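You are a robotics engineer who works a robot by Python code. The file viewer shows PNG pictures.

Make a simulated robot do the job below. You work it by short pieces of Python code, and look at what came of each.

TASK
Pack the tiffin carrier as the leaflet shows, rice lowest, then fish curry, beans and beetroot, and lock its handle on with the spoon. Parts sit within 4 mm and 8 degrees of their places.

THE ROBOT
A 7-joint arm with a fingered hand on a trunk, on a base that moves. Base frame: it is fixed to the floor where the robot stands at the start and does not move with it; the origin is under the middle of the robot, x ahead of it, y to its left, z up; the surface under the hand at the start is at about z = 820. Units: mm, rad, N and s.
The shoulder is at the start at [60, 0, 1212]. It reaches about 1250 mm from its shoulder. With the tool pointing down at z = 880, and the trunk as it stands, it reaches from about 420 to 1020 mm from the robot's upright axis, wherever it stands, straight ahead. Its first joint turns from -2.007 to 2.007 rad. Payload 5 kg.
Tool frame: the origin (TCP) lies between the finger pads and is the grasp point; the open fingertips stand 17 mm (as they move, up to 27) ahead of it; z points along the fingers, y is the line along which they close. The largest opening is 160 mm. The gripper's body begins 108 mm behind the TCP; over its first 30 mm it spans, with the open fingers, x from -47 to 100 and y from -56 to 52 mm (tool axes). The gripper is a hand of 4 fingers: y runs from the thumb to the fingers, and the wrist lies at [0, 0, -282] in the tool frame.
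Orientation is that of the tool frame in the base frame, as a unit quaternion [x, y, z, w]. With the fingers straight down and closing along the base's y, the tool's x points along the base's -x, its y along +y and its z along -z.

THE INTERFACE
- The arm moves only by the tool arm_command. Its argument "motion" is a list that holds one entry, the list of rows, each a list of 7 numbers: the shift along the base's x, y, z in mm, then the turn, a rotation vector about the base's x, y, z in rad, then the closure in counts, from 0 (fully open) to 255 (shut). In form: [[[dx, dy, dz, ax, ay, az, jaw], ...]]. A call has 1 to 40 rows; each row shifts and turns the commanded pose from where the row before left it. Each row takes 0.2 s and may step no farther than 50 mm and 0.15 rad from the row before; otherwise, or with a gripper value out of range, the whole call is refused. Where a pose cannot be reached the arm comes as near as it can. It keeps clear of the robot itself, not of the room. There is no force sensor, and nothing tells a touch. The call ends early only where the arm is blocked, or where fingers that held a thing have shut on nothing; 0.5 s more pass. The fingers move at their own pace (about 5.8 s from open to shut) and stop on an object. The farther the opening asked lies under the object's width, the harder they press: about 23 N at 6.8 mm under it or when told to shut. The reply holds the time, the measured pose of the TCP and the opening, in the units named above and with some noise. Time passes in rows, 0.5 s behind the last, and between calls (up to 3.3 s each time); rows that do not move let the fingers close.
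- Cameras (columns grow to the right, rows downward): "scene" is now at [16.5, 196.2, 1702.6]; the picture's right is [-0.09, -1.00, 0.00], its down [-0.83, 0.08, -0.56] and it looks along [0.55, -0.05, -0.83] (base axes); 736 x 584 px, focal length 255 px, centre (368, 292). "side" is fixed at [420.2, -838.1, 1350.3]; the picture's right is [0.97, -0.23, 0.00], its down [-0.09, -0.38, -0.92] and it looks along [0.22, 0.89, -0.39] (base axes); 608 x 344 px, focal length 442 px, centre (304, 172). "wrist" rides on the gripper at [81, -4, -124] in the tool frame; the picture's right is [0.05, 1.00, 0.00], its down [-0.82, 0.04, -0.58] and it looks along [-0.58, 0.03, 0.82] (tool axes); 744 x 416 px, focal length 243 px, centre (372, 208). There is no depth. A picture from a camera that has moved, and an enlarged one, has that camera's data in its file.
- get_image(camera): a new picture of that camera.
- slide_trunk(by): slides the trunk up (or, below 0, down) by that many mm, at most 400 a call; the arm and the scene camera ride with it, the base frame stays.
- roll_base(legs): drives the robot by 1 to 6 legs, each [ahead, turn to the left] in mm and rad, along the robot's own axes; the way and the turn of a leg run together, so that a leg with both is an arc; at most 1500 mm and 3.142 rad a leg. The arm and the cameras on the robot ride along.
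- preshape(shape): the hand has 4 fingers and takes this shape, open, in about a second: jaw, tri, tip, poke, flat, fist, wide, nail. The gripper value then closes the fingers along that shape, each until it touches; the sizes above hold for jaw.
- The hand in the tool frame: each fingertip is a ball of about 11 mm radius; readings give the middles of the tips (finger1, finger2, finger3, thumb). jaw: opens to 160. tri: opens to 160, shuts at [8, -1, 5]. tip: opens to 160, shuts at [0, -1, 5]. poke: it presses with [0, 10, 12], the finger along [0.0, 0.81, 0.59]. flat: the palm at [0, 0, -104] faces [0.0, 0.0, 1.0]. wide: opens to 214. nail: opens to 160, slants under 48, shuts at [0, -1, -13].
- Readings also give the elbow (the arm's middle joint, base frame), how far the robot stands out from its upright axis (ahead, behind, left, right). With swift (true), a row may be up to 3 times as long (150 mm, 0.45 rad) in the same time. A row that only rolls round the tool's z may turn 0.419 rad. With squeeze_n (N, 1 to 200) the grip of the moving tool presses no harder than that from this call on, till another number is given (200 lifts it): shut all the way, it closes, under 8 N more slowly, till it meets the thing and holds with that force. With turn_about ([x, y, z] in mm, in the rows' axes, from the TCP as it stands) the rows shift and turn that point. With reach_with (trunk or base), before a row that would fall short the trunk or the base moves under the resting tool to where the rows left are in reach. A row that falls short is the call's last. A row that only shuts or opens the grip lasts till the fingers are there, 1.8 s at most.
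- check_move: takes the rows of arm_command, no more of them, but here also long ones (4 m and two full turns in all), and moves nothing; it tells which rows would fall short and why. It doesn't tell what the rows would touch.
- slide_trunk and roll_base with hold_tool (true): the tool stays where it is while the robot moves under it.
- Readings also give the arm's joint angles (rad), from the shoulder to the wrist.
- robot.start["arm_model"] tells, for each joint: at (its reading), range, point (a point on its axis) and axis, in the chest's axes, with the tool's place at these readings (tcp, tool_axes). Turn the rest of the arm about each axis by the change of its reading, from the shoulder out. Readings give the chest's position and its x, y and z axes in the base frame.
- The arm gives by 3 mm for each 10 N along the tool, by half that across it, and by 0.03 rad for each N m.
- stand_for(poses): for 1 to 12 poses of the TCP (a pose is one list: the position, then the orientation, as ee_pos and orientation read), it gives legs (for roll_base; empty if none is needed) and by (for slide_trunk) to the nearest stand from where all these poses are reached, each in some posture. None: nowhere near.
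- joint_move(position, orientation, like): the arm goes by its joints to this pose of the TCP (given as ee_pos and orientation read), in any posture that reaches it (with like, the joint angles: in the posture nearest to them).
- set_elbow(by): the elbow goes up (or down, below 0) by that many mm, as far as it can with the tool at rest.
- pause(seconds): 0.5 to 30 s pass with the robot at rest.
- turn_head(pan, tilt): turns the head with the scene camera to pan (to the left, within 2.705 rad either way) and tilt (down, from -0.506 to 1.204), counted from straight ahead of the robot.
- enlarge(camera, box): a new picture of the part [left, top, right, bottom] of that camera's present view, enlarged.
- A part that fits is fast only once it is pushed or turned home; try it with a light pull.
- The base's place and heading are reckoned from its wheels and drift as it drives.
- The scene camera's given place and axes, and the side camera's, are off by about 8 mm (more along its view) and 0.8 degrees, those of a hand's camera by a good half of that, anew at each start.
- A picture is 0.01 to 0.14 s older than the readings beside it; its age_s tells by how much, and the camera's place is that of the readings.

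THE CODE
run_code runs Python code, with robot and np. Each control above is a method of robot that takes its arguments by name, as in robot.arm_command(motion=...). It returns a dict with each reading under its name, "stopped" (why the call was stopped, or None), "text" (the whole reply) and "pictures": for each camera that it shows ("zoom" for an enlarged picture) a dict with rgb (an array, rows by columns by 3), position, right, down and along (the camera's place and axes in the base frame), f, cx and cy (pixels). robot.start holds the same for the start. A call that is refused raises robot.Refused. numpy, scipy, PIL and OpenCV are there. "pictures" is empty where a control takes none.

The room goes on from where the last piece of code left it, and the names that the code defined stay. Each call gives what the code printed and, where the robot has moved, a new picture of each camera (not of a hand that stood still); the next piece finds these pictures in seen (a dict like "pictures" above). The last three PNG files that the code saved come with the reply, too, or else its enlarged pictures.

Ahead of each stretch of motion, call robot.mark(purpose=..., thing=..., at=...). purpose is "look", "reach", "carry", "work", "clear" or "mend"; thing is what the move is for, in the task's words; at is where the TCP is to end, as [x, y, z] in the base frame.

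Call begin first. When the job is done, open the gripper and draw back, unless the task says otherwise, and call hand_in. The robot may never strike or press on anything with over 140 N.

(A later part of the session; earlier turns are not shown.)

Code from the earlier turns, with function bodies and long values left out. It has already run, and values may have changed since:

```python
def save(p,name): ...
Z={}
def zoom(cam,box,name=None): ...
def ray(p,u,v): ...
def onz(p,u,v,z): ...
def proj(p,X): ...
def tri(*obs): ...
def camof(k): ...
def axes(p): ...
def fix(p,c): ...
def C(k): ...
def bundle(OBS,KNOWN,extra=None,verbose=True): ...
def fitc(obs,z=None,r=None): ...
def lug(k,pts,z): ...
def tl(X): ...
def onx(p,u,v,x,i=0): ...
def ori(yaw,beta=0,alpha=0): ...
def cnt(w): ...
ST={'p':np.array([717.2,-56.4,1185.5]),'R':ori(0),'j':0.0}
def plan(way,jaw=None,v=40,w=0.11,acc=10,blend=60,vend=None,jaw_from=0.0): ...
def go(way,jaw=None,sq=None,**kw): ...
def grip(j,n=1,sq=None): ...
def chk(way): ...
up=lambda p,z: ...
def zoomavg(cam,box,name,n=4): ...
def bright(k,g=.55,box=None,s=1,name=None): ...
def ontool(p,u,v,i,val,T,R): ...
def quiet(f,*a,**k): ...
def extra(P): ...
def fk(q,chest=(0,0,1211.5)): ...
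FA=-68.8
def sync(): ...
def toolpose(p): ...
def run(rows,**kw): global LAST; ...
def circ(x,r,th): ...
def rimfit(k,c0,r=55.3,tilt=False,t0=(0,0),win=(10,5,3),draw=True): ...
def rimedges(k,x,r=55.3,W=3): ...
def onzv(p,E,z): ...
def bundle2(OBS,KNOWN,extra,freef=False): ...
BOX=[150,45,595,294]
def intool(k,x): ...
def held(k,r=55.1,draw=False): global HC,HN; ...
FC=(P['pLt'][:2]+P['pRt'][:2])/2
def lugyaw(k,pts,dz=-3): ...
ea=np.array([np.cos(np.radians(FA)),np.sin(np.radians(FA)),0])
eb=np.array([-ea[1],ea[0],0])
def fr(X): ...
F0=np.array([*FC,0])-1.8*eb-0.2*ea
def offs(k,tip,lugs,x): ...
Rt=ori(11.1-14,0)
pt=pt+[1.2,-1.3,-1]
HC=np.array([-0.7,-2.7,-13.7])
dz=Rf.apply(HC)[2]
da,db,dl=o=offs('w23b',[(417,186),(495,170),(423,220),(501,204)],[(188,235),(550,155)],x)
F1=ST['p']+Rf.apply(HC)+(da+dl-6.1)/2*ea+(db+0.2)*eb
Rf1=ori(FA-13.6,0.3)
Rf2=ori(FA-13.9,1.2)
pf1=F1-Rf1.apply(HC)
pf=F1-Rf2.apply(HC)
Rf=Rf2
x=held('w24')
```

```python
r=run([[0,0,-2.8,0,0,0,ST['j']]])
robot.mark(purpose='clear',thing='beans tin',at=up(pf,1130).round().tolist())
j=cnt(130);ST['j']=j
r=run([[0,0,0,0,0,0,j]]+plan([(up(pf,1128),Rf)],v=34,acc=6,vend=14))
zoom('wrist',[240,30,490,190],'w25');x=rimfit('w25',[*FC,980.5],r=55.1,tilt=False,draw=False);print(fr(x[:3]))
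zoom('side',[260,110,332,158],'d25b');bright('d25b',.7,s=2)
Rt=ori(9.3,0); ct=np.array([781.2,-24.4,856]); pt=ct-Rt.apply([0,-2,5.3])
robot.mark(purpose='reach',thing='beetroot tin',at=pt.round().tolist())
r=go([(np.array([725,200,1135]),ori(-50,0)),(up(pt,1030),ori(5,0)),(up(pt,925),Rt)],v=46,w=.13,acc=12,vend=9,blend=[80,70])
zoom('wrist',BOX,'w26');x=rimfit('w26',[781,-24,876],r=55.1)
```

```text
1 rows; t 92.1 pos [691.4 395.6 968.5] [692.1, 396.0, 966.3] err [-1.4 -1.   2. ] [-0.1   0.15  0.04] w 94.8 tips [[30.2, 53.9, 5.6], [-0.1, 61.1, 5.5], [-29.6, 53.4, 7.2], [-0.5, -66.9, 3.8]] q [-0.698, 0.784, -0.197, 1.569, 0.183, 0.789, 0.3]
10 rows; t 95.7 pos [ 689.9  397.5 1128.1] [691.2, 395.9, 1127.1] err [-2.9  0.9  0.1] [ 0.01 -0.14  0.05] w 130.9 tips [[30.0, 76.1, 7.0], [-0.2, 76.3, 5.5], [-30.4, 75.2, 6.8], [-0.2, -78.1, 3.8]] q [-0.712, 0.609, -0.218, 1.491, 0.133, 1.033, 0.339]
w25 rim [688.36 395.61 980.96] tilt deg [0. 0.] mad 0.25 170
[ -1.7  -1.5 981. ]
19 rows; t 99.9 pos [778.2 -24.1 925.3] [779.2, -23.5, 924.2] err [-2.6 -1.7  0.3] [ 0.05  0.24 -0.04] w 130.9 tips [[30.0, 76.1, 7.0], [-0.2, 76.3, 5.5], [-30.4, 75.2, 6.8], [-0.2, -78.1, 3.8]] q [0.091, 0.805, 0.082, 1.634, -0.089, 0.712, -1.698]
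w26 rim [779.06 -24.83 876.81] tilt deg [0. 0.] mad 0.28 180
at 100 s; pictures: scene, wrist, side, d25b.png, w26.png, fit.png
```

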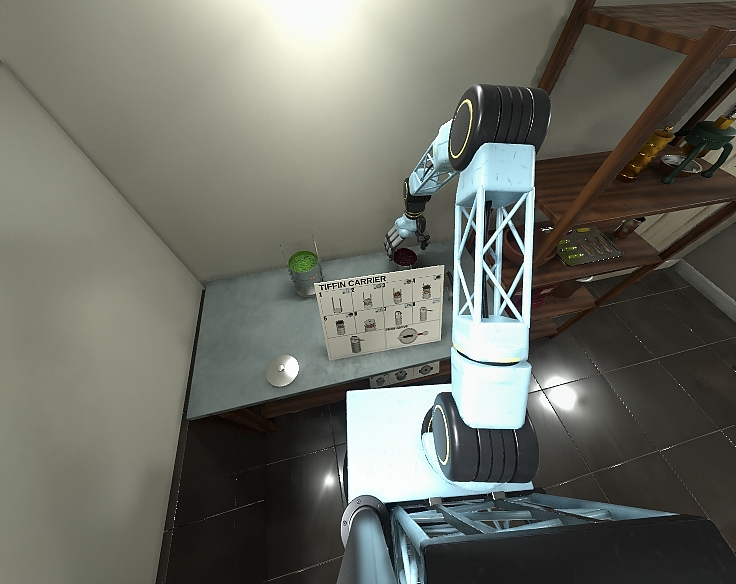

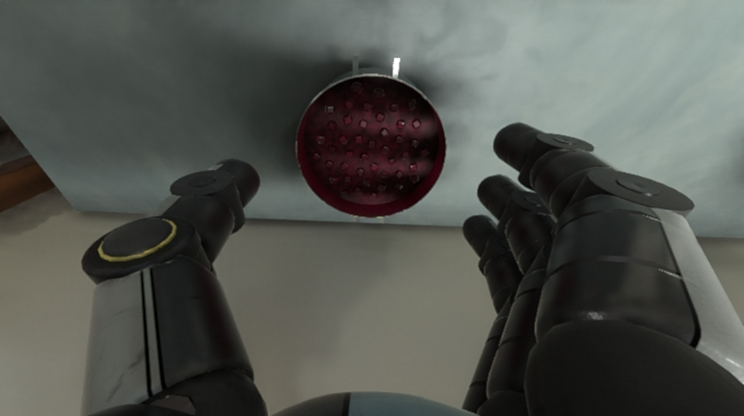

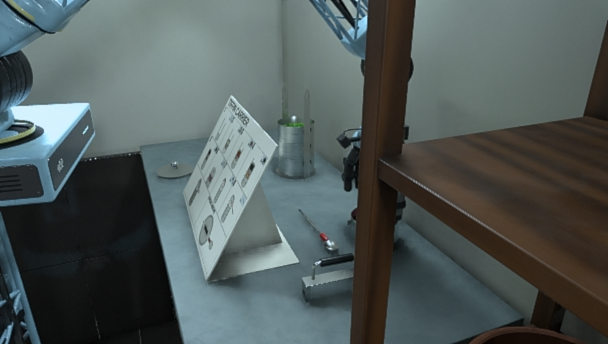

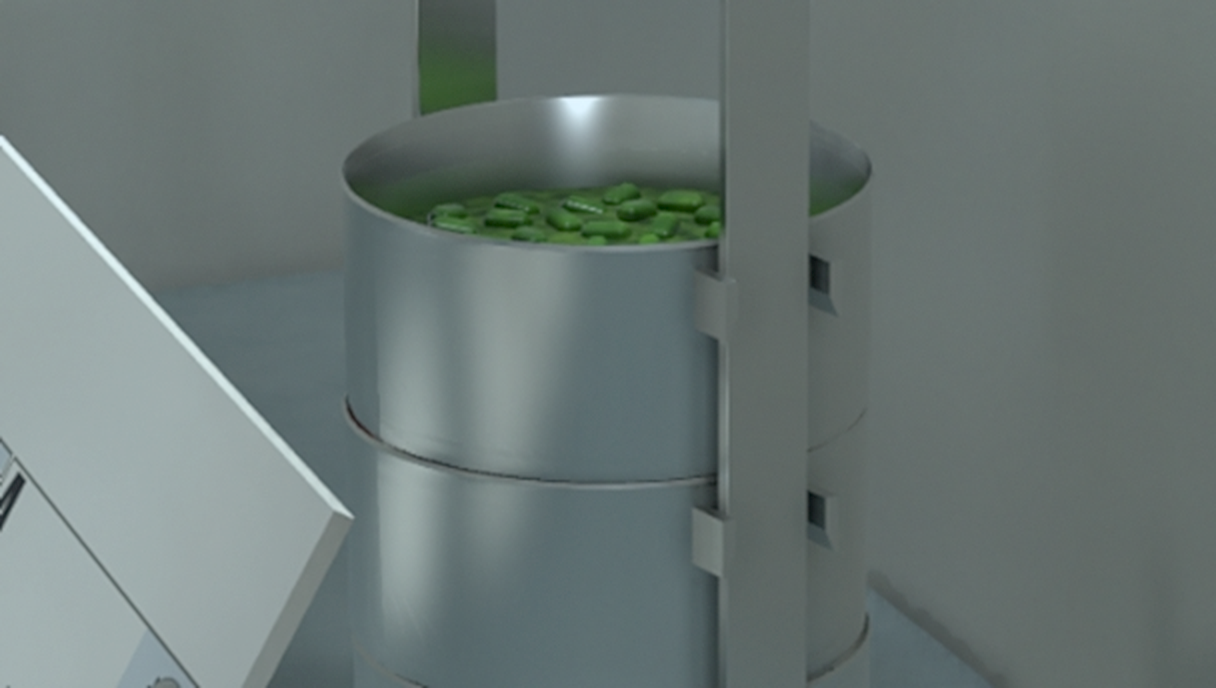

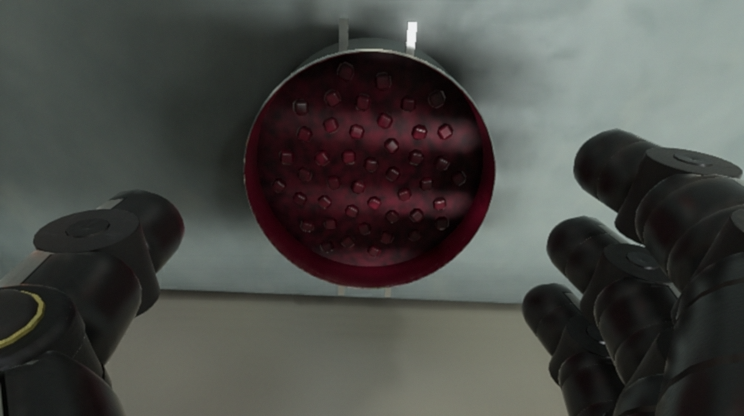

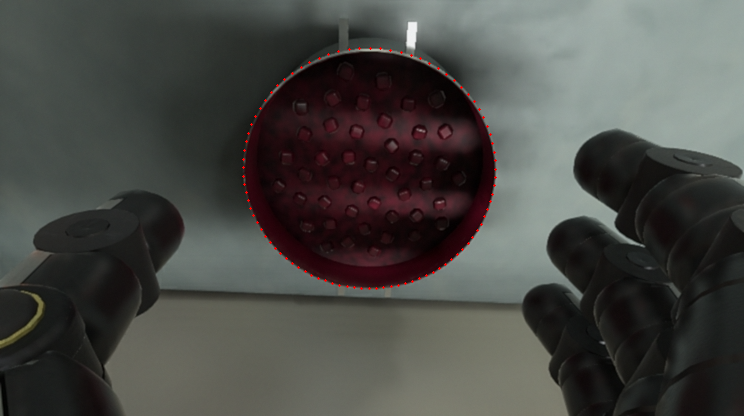

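```python
pt=pt+[0.4,1.1,0]
robot.mark(purpose='reach',thing='beetroot tin',at=pt.round().tolist())
r=run(plan([(pt,Rt)],v=22,acc=8,vend=6)+[[0,0,0,0,0,0,cnt(92)]])
robot.mark(purpose='carry',thing='beetroot tin',at=[691,395,1015])
r=go([(pt+[0,0,14],Rt)],v=7,acc=4,vend=8)
HC=np.array([0,-2.8,-16]);HN=Rt.inv().apply([0,0,1]);x=held('w27',draw=True)
```

```text
7 rows; t 103.1 pos [779.6 -21.3 860.6] [779.2, -22.4, 859.2] err [-1.7  0.  -0.7] [ 0.16  0.11 -0.07] w 96.1 tips [[29.7, 53.6, 6.1], [0.3, 62.3, 6.6], [-30.5, 55.3, 6.9], [0.2, -65.5, 3.9]] q [0.089, 0.899, 0.08, 1.625, -0.101, 0.627, -1.686]
4 rows; t 104.2 pos [778.4 -22.5 874.7] [780.1, -22.2, 872.2] err [-2.9 -1.1 -0.6] [-0.05  0.18 -0.15] w 95.7 tips [[29.7, 53.6, 6.1], [0.3, 62.3, 6.6], [-30.5, 55.3, 6.9], [-0.3, -65.5, 3.7]] q [0.079, 0.878, 0.07, 1.628, -0.087, 0.642, -1.696]
w27 rim [780.15 -24.32 891.71] tilt deg [-0.25 -0.25] mad 0.43 180
   in tool [ -1.39  -2.13 -16.98] [0.39 0.26]
at 104 s; pictures: scene, wrist, side, w27.png, fit.png
```

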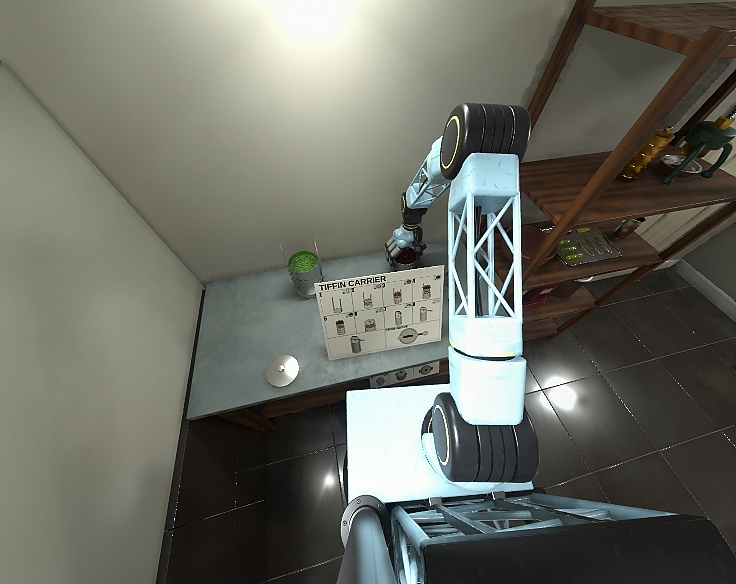

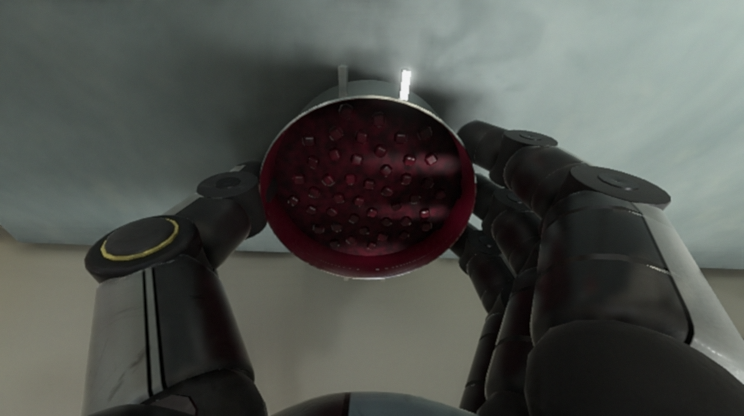

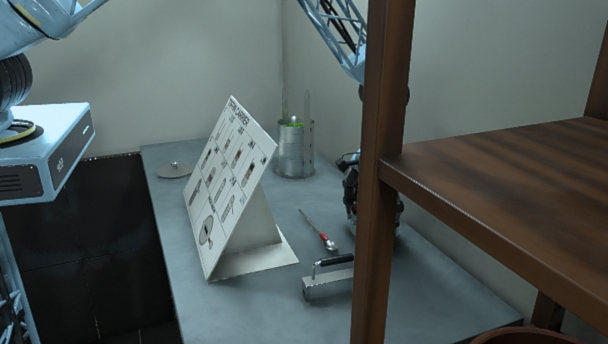

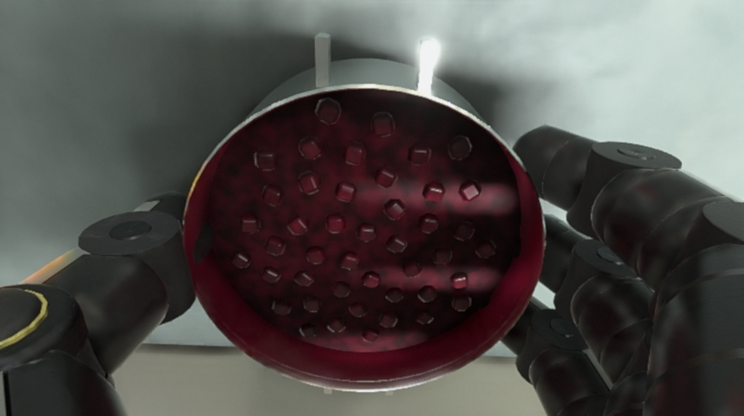

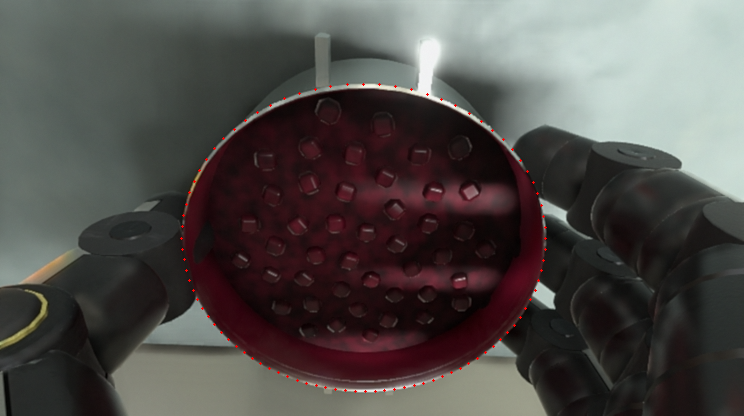

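```python
lugyaw('w27',[(322,36),(429,40),(328,394),(389,395)])
F0=np.array([*FC,0])-0.9*eb-0.8*ea
Rf=ori(FA,0.1); pf=F0-Rf.apply(HC); dz=Rf.apply(HC)[2]
r=go([(pt+[0,0,110],ori(3,.1)),(np.array([730,190,1152]),ori(-50,.1)),(up(pf,1153),Rf),(up(pf,1153-dz),Rf)],v=34,w=.085,acc=5,vend=4,blend=[60,70,14]);x=held('w28',draw=True)
zoom('wrist',[305,35,429,105],'w28b');zoom('side',[262,52,334,100],'d28');bright('d28',.7,s=2);print(fr(x[:3]))
```

```text
near lug r 64.4 ang -0.32 gap 24.5 axis -0.29
28 rows; t 111.0 pos [ 689.7  397.2 1135.7] [689.0, 396.4, 1133.4] err [-1.1  0.1 -0.3] [0.29 0.05 0.1 ] w 95.7 tips [[29.7, 53.6, 6.1], [0.3, 62.3, 6.6], [-30.5, 55.3, 6.9], [-0.3, -65.5, 3.7]] q [-0.675, 0.607, -0.173, 1.473, 0.117, 1.066, 0.103]
w28 rim [ 688.58  394.31 1152.64] tilt deg [0.68 0.51] mad 0.41 180
   in tool [ -2.2   -2.04 -16.95] [-0.54  0.39]
[  -0.4   -1.8 1152.6]
at 111 s; pictures: scene, wrist, side, fit.png, w28b.png, d28.png
```

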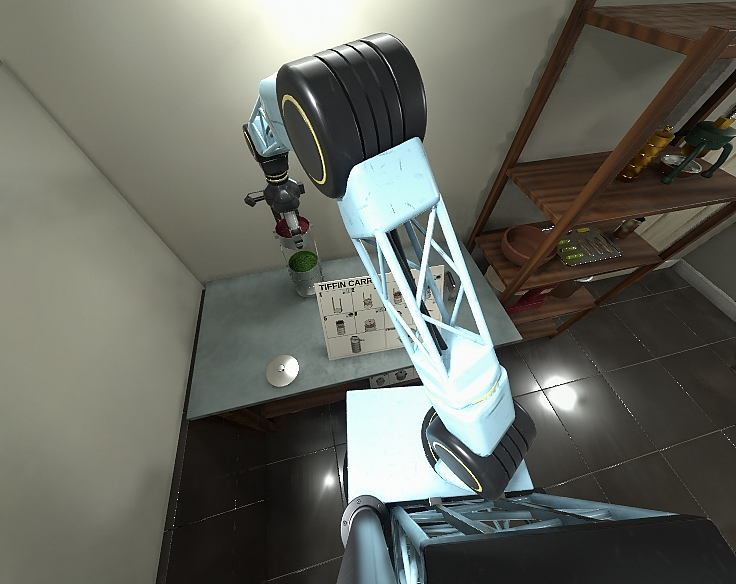

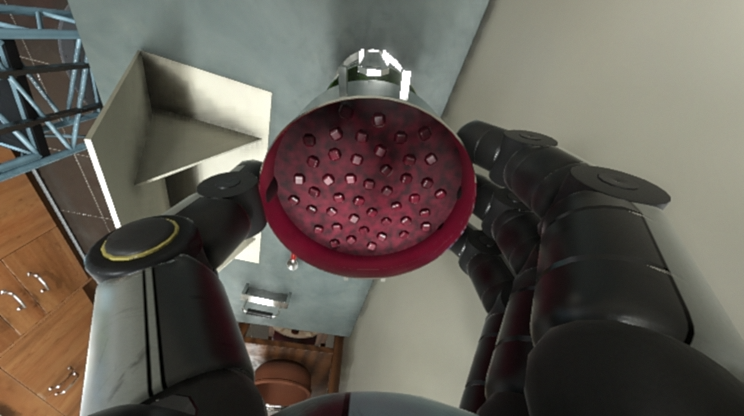

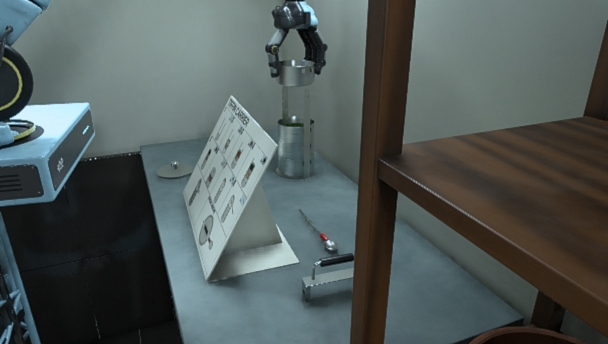

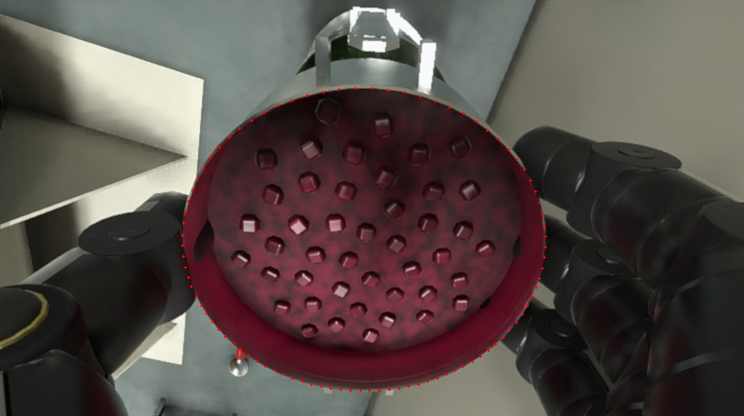

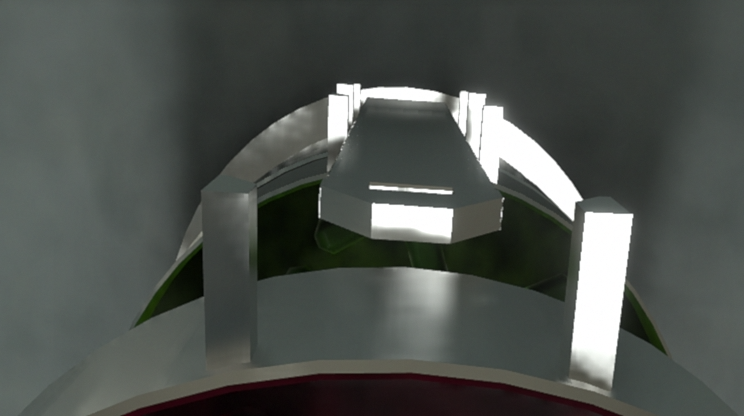

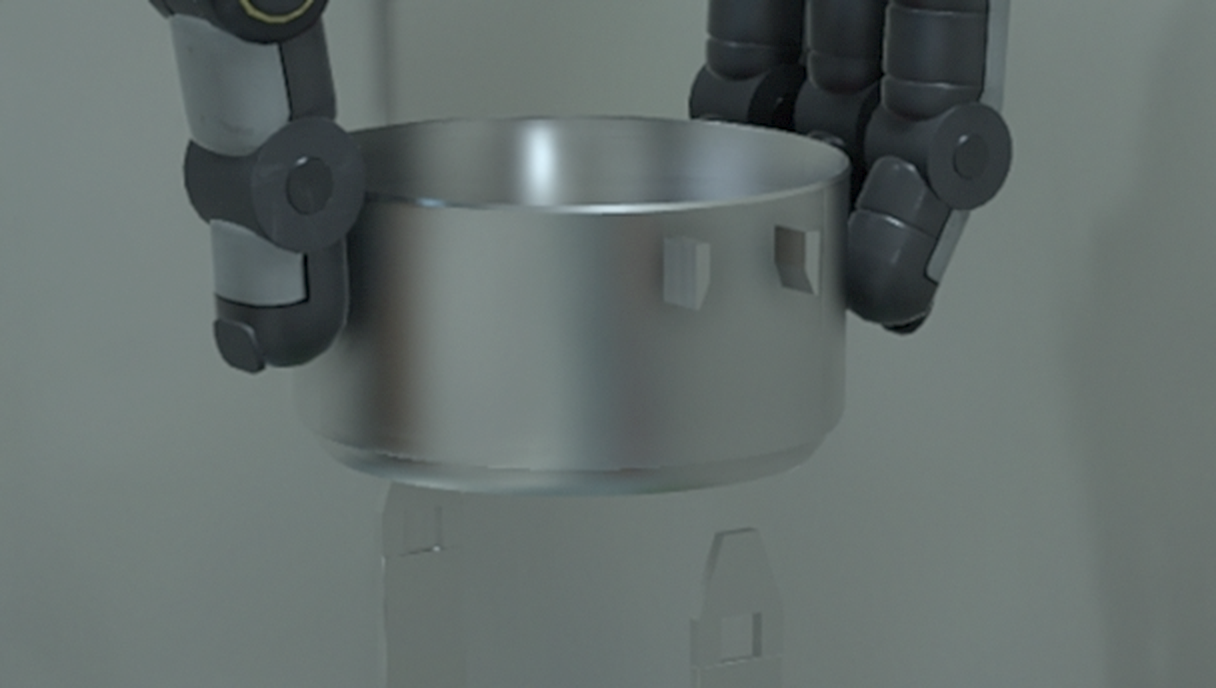

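```python
da,db,dl=o=offs('w28b',[(372,204),(452,208),(372,239),(450,243)],[(225,192),(609,212)],x);print(o)
assert abs(da)<3 and abs(db)<4
F1=ST['p']+Rf.apply(HC)+(da+dl-6.1)/2*ea+(db+0.3)*eb
Rf=ori(FA,0.3); pf=F1-Rf.apply(HC)
r=go([(up(pf,1132),Rf),(up(pf,1030.5-dz),Rf)],v=14,acc=3,vend=2.5,blend=[2]);x=held('w29')
zoom('side',[260,95,332,143],'d29b');bright('d29b',.7,s=2)
```

```text
tip [ -58.05    -1.825 1089.   ] lugs [ -65.05   -2.3  1148.1 ] rim [  -0.4   -1.8 1152.6]
(np.float64(0.8499999999999958), np.float64(0.47499999999999987), np.float64(7.000000000000007))
14 rows; t 114.0 pos [ 689.8  395.3 1014.1] [690.7, 396.3, 1014.4] err [-2.1 -1.2  0.6] [ 0.01 -0.17 -0.29] w 95.7 tips [[29.7, 53.6, 6.1], [0.3, 62.3, 6.6], [-30.5, 55.3, 6.9], [-0.3, -65.5, 3.7]] q [-0.677, 0.726, -0.171, 1.552, 0.148, 0.866, 0.087]
w29 rim [ 688.59  392.47 1030.9 ] tilt deg [0.28 0.1 ] mad 0.38 174
   in tool [ -2.27  -1.98 -16.8 ] [-0.35  0.46]
at 114 s; pictures: scene, wrist, side, w29.png, d29b.png
```

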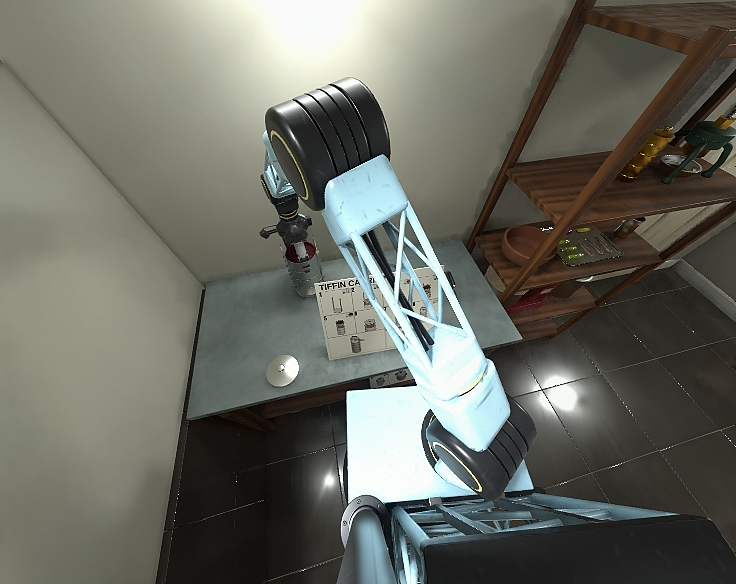

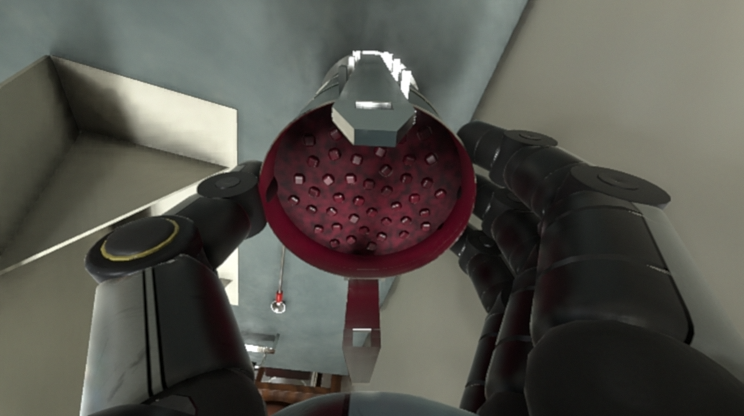

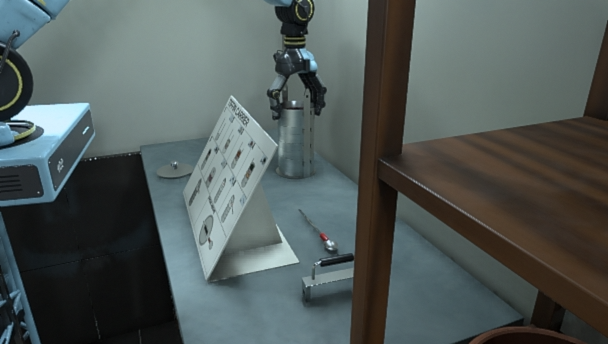

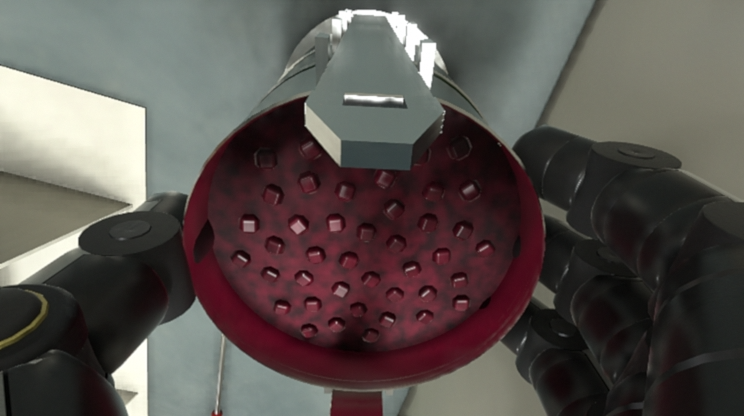

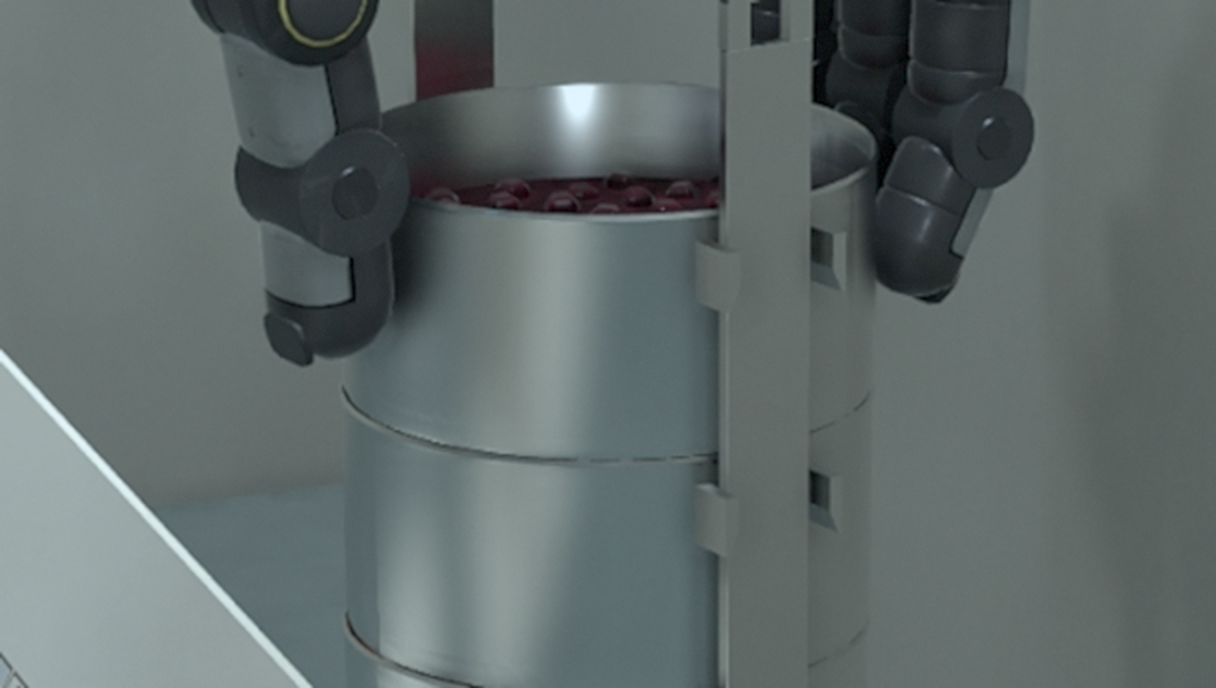

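```python
zoom('wrist',[300,318,424,388],'w29far');zoom('wrist',[312,85,436,155],'w29near')
r=run([[0,0,-0.8,0,0,0,ST['j']]])
robot.mark(purpose='clear',thing='beetroot tin',at=up(pf,1125).round().tolist())
j=cnt(126);ST['j']=j
r=run([[0,0,0,0,0,0,j]]+plan([(up(pf,1122),Rf)],v=34,acc=7,vend=16))
zoom('wrist',[230,25,520,235],'w30');x=rimfit('w30',[*FC,1030.5],r=55.1,tilt=False,draw=False);print(fr(x[:3]),'rel cmd',fr(ST['p']+ST['R'].apply(intool('w30',x))))
TOP=ST['p']+ST['R'].apply(intool('w30',x))
Rl=ori(-60,0); cl=np.array([326.5,467.3,851]); pl=cl-Rl.apply([0,-1,5])
chk([(up(pl,1100),Rl),(pl,Rl)])
robot.mark(purpose='reach',thing='lid',at=pl.round().tolist())
r=go([(np.array([520,440,1130]),ori(-65,0)),(up(pl,1020),Rl),(up(pl,895),Rl)],jaw=cnt(42),v=42,acc=12,vend=8,blend=[70,70])
zoom('wrist',[200,30,545,240],'w31');zoom('side',[135,120,215,185],'d31');bright('d31',.7,s=2)
```

```text
1 rows; t 114.3 pos [ 689.8  395.4 1014. ] [690.8, 396.3, 1014.3] err [-2.1 -1.2  1.3] [ 0.04 -0.2  -0.31] w 95.7 tips [[29.7, 53.6, 6.1], [0.3, 62.3, 6.6], [-30.5, 55.3, 6.9], [-0.3, -65.5, 3.7]] q [-0.677, 0.728, -0.171, 1.552, 0.148, 0.864, 0.087]
8 rows; t 117.6 pos [ 690.3  395.9 1122.2] [689.8, 395.5, 1121.6] err [-1.6 -0.6  0.2] [ 0.19 -0.27 -0.3 ] w 126.3 tips [[29.8, 72.2, 7.3], [-0.1, 73.2, 7.6], [-30.2, 74.6, 6.2], [0.6, -76.0, 4.2]] q [-0.681, 0.614, -0.178, 1.489, 0.119, 1.037, 0.11]
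w30 rim [ 690.08  393.9  1029.91] tilt deg [0. 0.] mad 0.27 178
[   0.5   -0.5 1029.9] rel cmd [   0.6    0.7 1029.7]
every row is in reach
fingertips at the last pose, as now bent (base frame): [[374.0, 530.0, 848.0], [390.0, 504.0, 848.0], [405.0, 478.0, 849.0], [260.0, 430.0, 850.0]]
17 rows; t 121.5 pos [324.9 466.  894.9] [323.7, 467.2, 893.4] err [-2.5 -1.8 -0.1] [-0.07 -0.14 -0.18] w 42.3 tips [[30.0, 31.4, 5.4], [-0.3, 31.2, 6.6], [-29.4, 31.3, 5.8], [-0.5, -32.7, 4.4]] q [-1.103, 0.634, -0.054, 2.143, 0.08, 0.365, 0.464]
at 121 s; pictures: scene, wrist, side, w30.png, w31.png, d31.png
```

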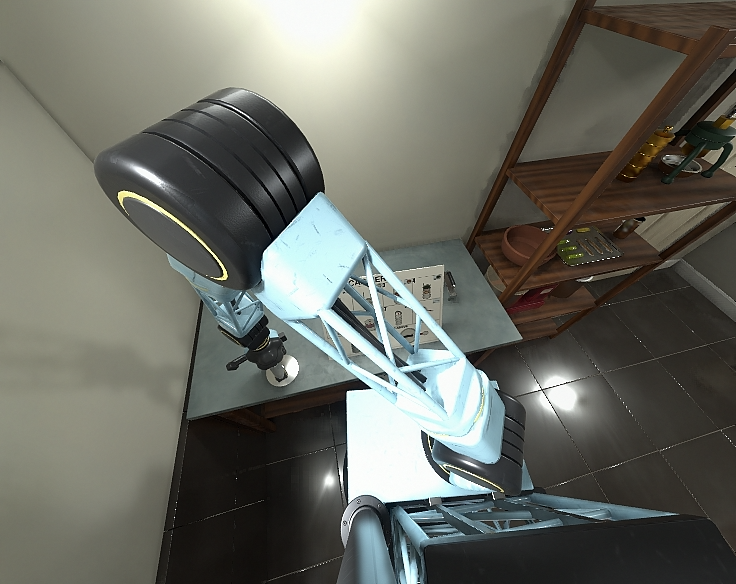

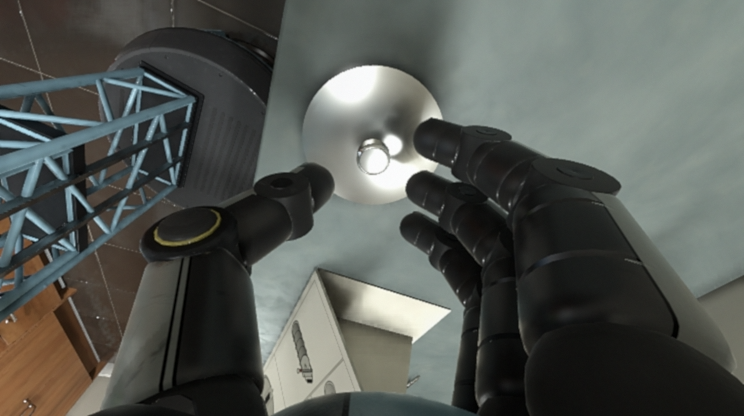

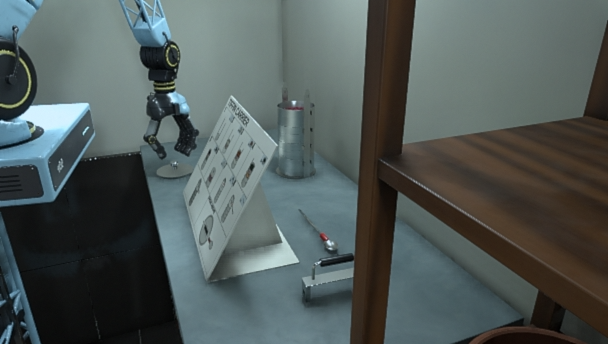

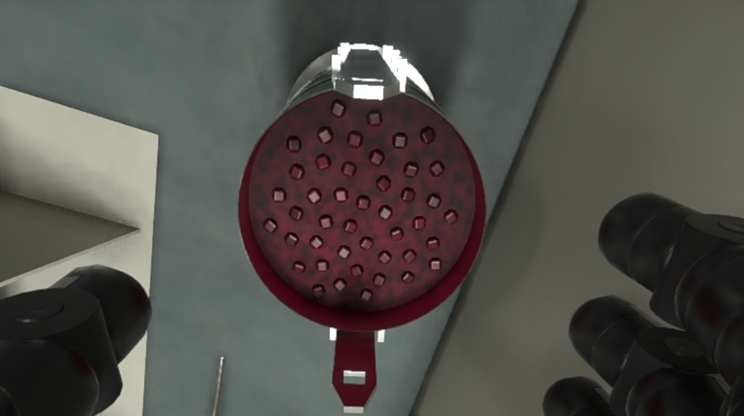

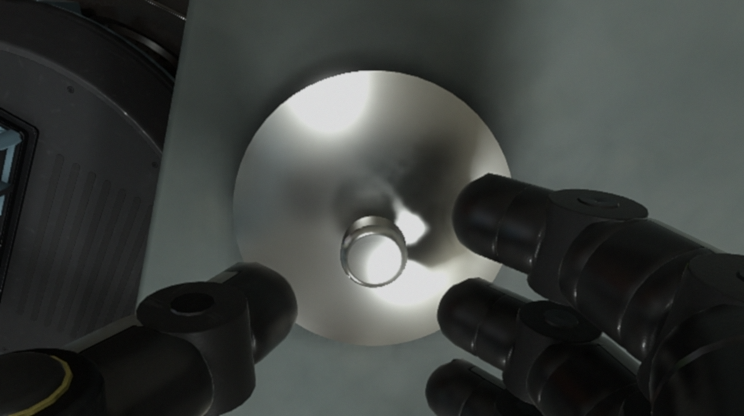

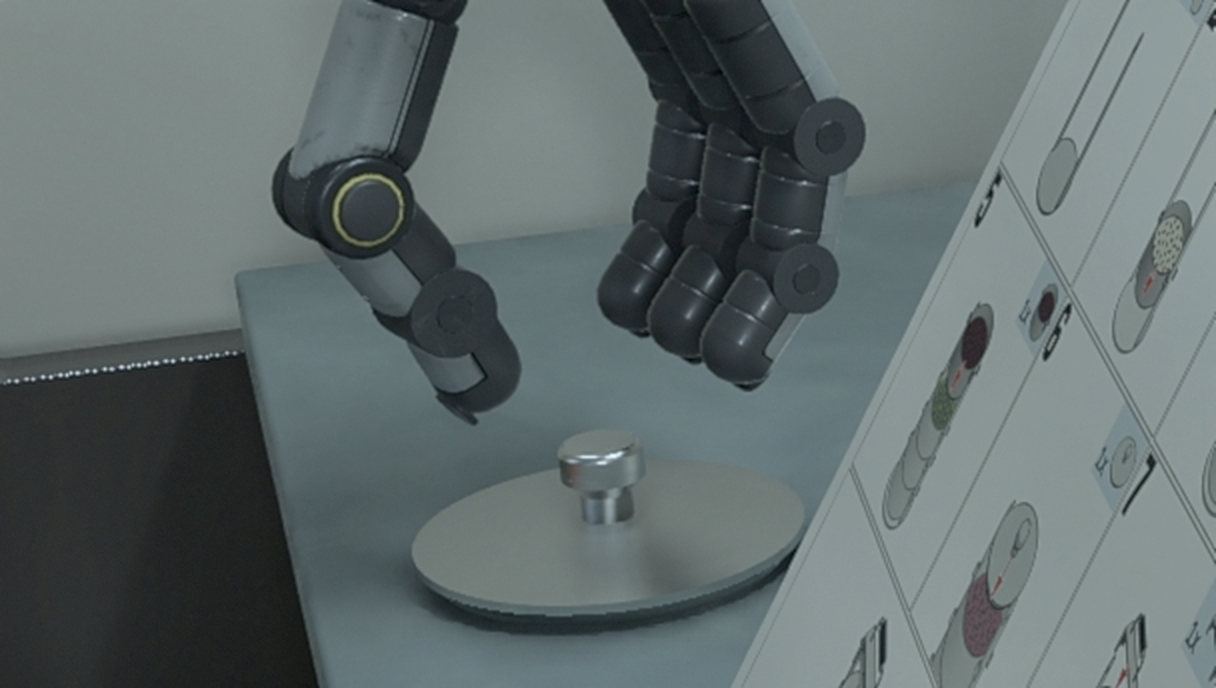

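```python
x=rimfit('w31',[325,466,829.5],r=55.1,win=(12,5,3));lc=intool('w31',x);print(lc)
T,R=toolpose(Z['w31']);kn=R.inv().apply(onz(C('w31'),374,258,x[2]+27)-T);print(kn)
off=np.array([(lc[0]+kn[0])/2+0.7,(lc[1]+kn[1])/2+1,0]);print(off)
assert np.abs(off).max()<4
pl=pl+Rl.apply(off); pl[2]=ST['p'][2]-lc[2]+20.5+5.2;print(pl)
assert 852<pl[2]<858
robot.mark(purpose='reach',thing='lid',at=pl.round().tolist())
r=run(plan([(pl,Rl)],v=16,acc=7,vend=5)+[[0,0,0,0,0,0,cnt(16)]],squeeze_n=15)
robot.mark(purpose='carry',thing='lid',at=[691,395,1058])
r=go([(pl+[0,0,12],Rl)],v=6,acc=4,vend=8)
HC=np.array([-0.7,-1,25.7]);HN=Rl.inv().apply([0,0,1]);x=held('w32',draw=True);zoom('side',[135,120,215,185],'d32');bright('d32',.7,s=2)
```

```text
w31 rim [324.45 468.44 831.12] tilt deg [0. 0.] mad 0.23 127
[ 2.46   0.706 63.771]
[ 2.873  0.705 36.769]
[3.367 1.706 0.   ]
[327.16  471.569 856.929]
6 rows; t 124.4 pos [325.2 470.6 856.8] [326.0, 470.4, 854.2] err [-2.  -1.  -0.1] [-0.04 -0.33 -0.2 ] w 19.2 tips [[29.8, 12.6, 4.7], [0.0, 23.1, 6.0], [-29.1, 14.6, 3.8], [0.6, -19.1, 1.8]] q [-1.098, 0.712, -0.045, 2.124, 0.084, 0.302, 0.464]
3 rows; t 125.5 pos [325.5 469.8 868.4] [324.9, 469.7, 867.8] err [-1.7 -1.8 -0.5] [-0.12 -0.25 -0.14] w 15.6 tips [[29.7, 15.7, 6.5], [0.3, 20.9, 7.4], [-29.0, 16.4, 6.4], [0.6, -20.7, 3.5]] q [-1.1, 0.688, -0.047, 2.128, 0.082, 0.325, 0.464]
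w32 rim [325.68 468.19 841.29] tilt deg [-1.19  1.54] mad 0.25 110
   in tool [-1.34 -0.69 27.15] [0.04 2.08]
at 125 s; pictures: scene, wrist, side, w32.png, fit.png, d32.png
```

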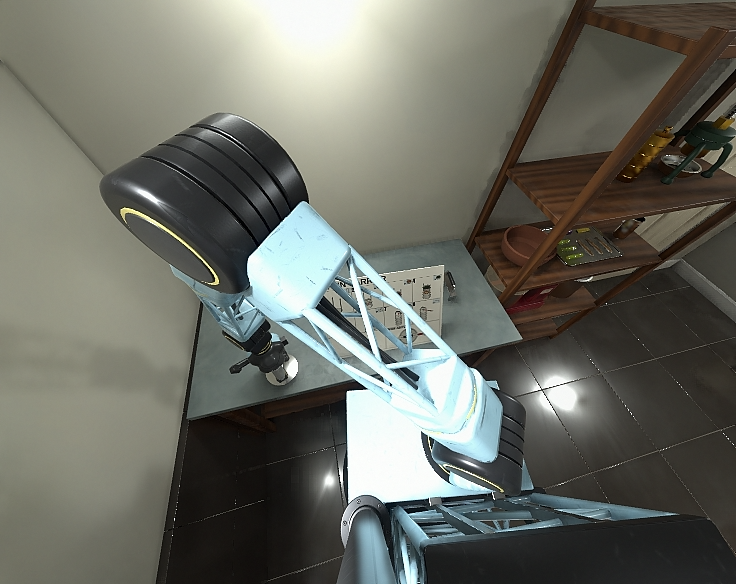

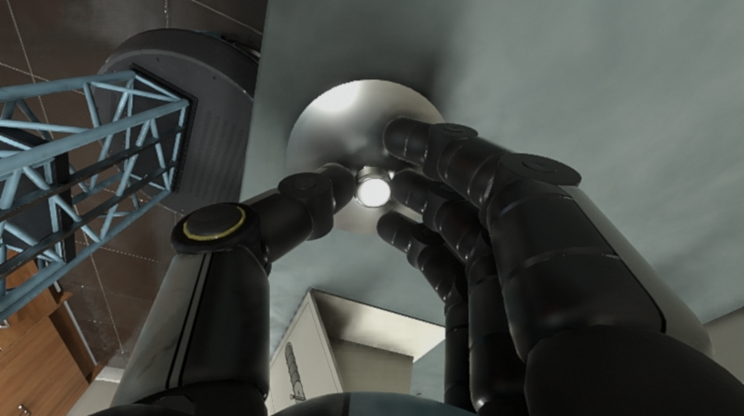

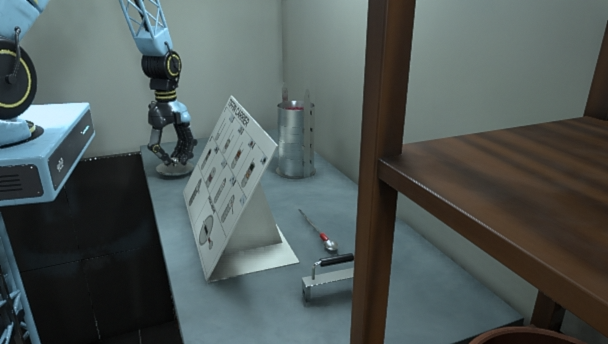

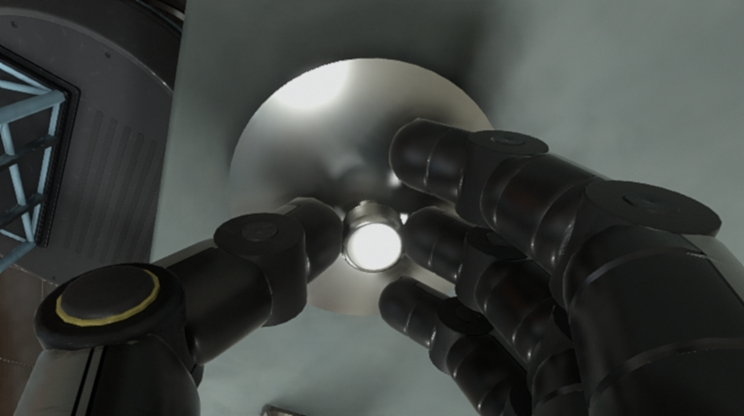

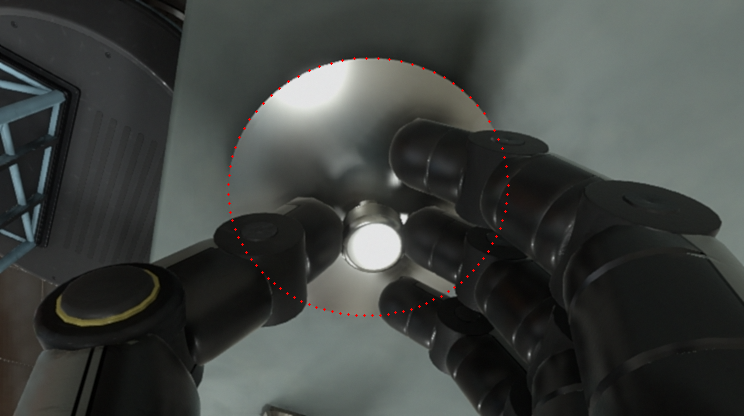

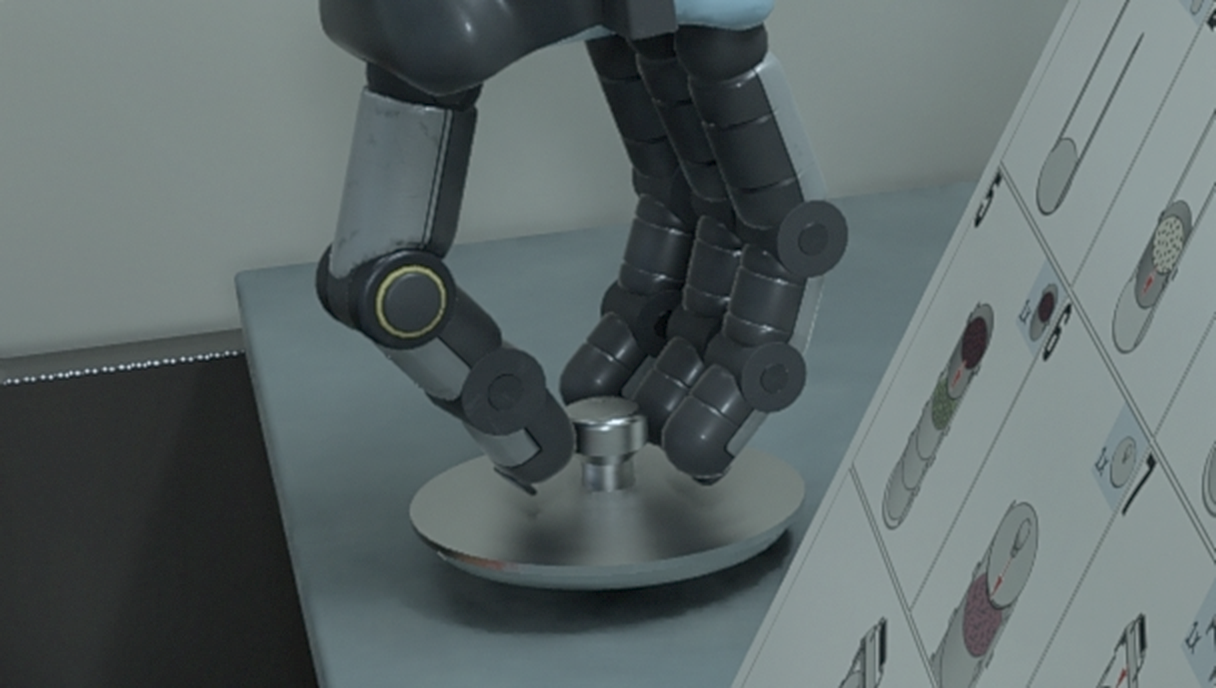

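```python
Rf=ori(FA,2.6); pf=up(TOP,0)-Rf.apply(HC); dz=Rf.apply(HC)[2]
r=go([(pl+[15,0,150],ori(-62,2.6)),(np.array([490,445,1160]),ori(-65,2.6)),(up(pf,1155),Rf),(up(pf,1107-dz),Rf)],v=32,acc=5,vend=4,blend=[60,70,18]);x=held('w33',draw=True)
zoom('wrist',[305,35,429,105],'w33b');zoom('side',[262,55,334,103],'d33');bright('d33',.7,s=2);print(fr(x[:3]))
zoom('scene',[260,200,340,275],'s33')
for k in ['d33','s33']: print(fr(rimfit(k,x[:3],r=55.1,tilt=True,t0=x[3:],draw=False)[:3]))
```

```text
26 rows; t 131.0 pos [ 687.9  394.9 1133.3] [688.4, 395.6, 1133.0] err [-2.4 -0.4 -0.8] [-0.12 -0.23 -0.03] w 16.4 tips [[29.5, 19.2, 6.1], [-0.2, 19.7, 6.6], [-29.9, 18.2, 5.8], [0.6, -20.7, 3.5]] q [-0.712, 0.585, -0.215, 1.522, 0.126, 1.002, 0.101]
w33 rim [ 691.84  395.47 1104.71] tilt deg [-8.65 -0.87] mad 1.3 71
   in tool [-0.77  2.47 28.78] [8.15 5.04]
[  -0.3    1.7 1104.7]
d33 rim [ 431.2  -622.46 1298.79] tilt deg [ -3.58 -12.62] mad 0.0 3
[ 854.5 -609.4 1298.8]
s33 rim [ 708.96  404.51 1091.12] tilt deg [-7.93 -7.15] mad 1.49 45
[  -2.5   20.9 1091.1]
at 131 s; pictures: scene, wrist, side, w33b.png, d33.png, s33.png
```

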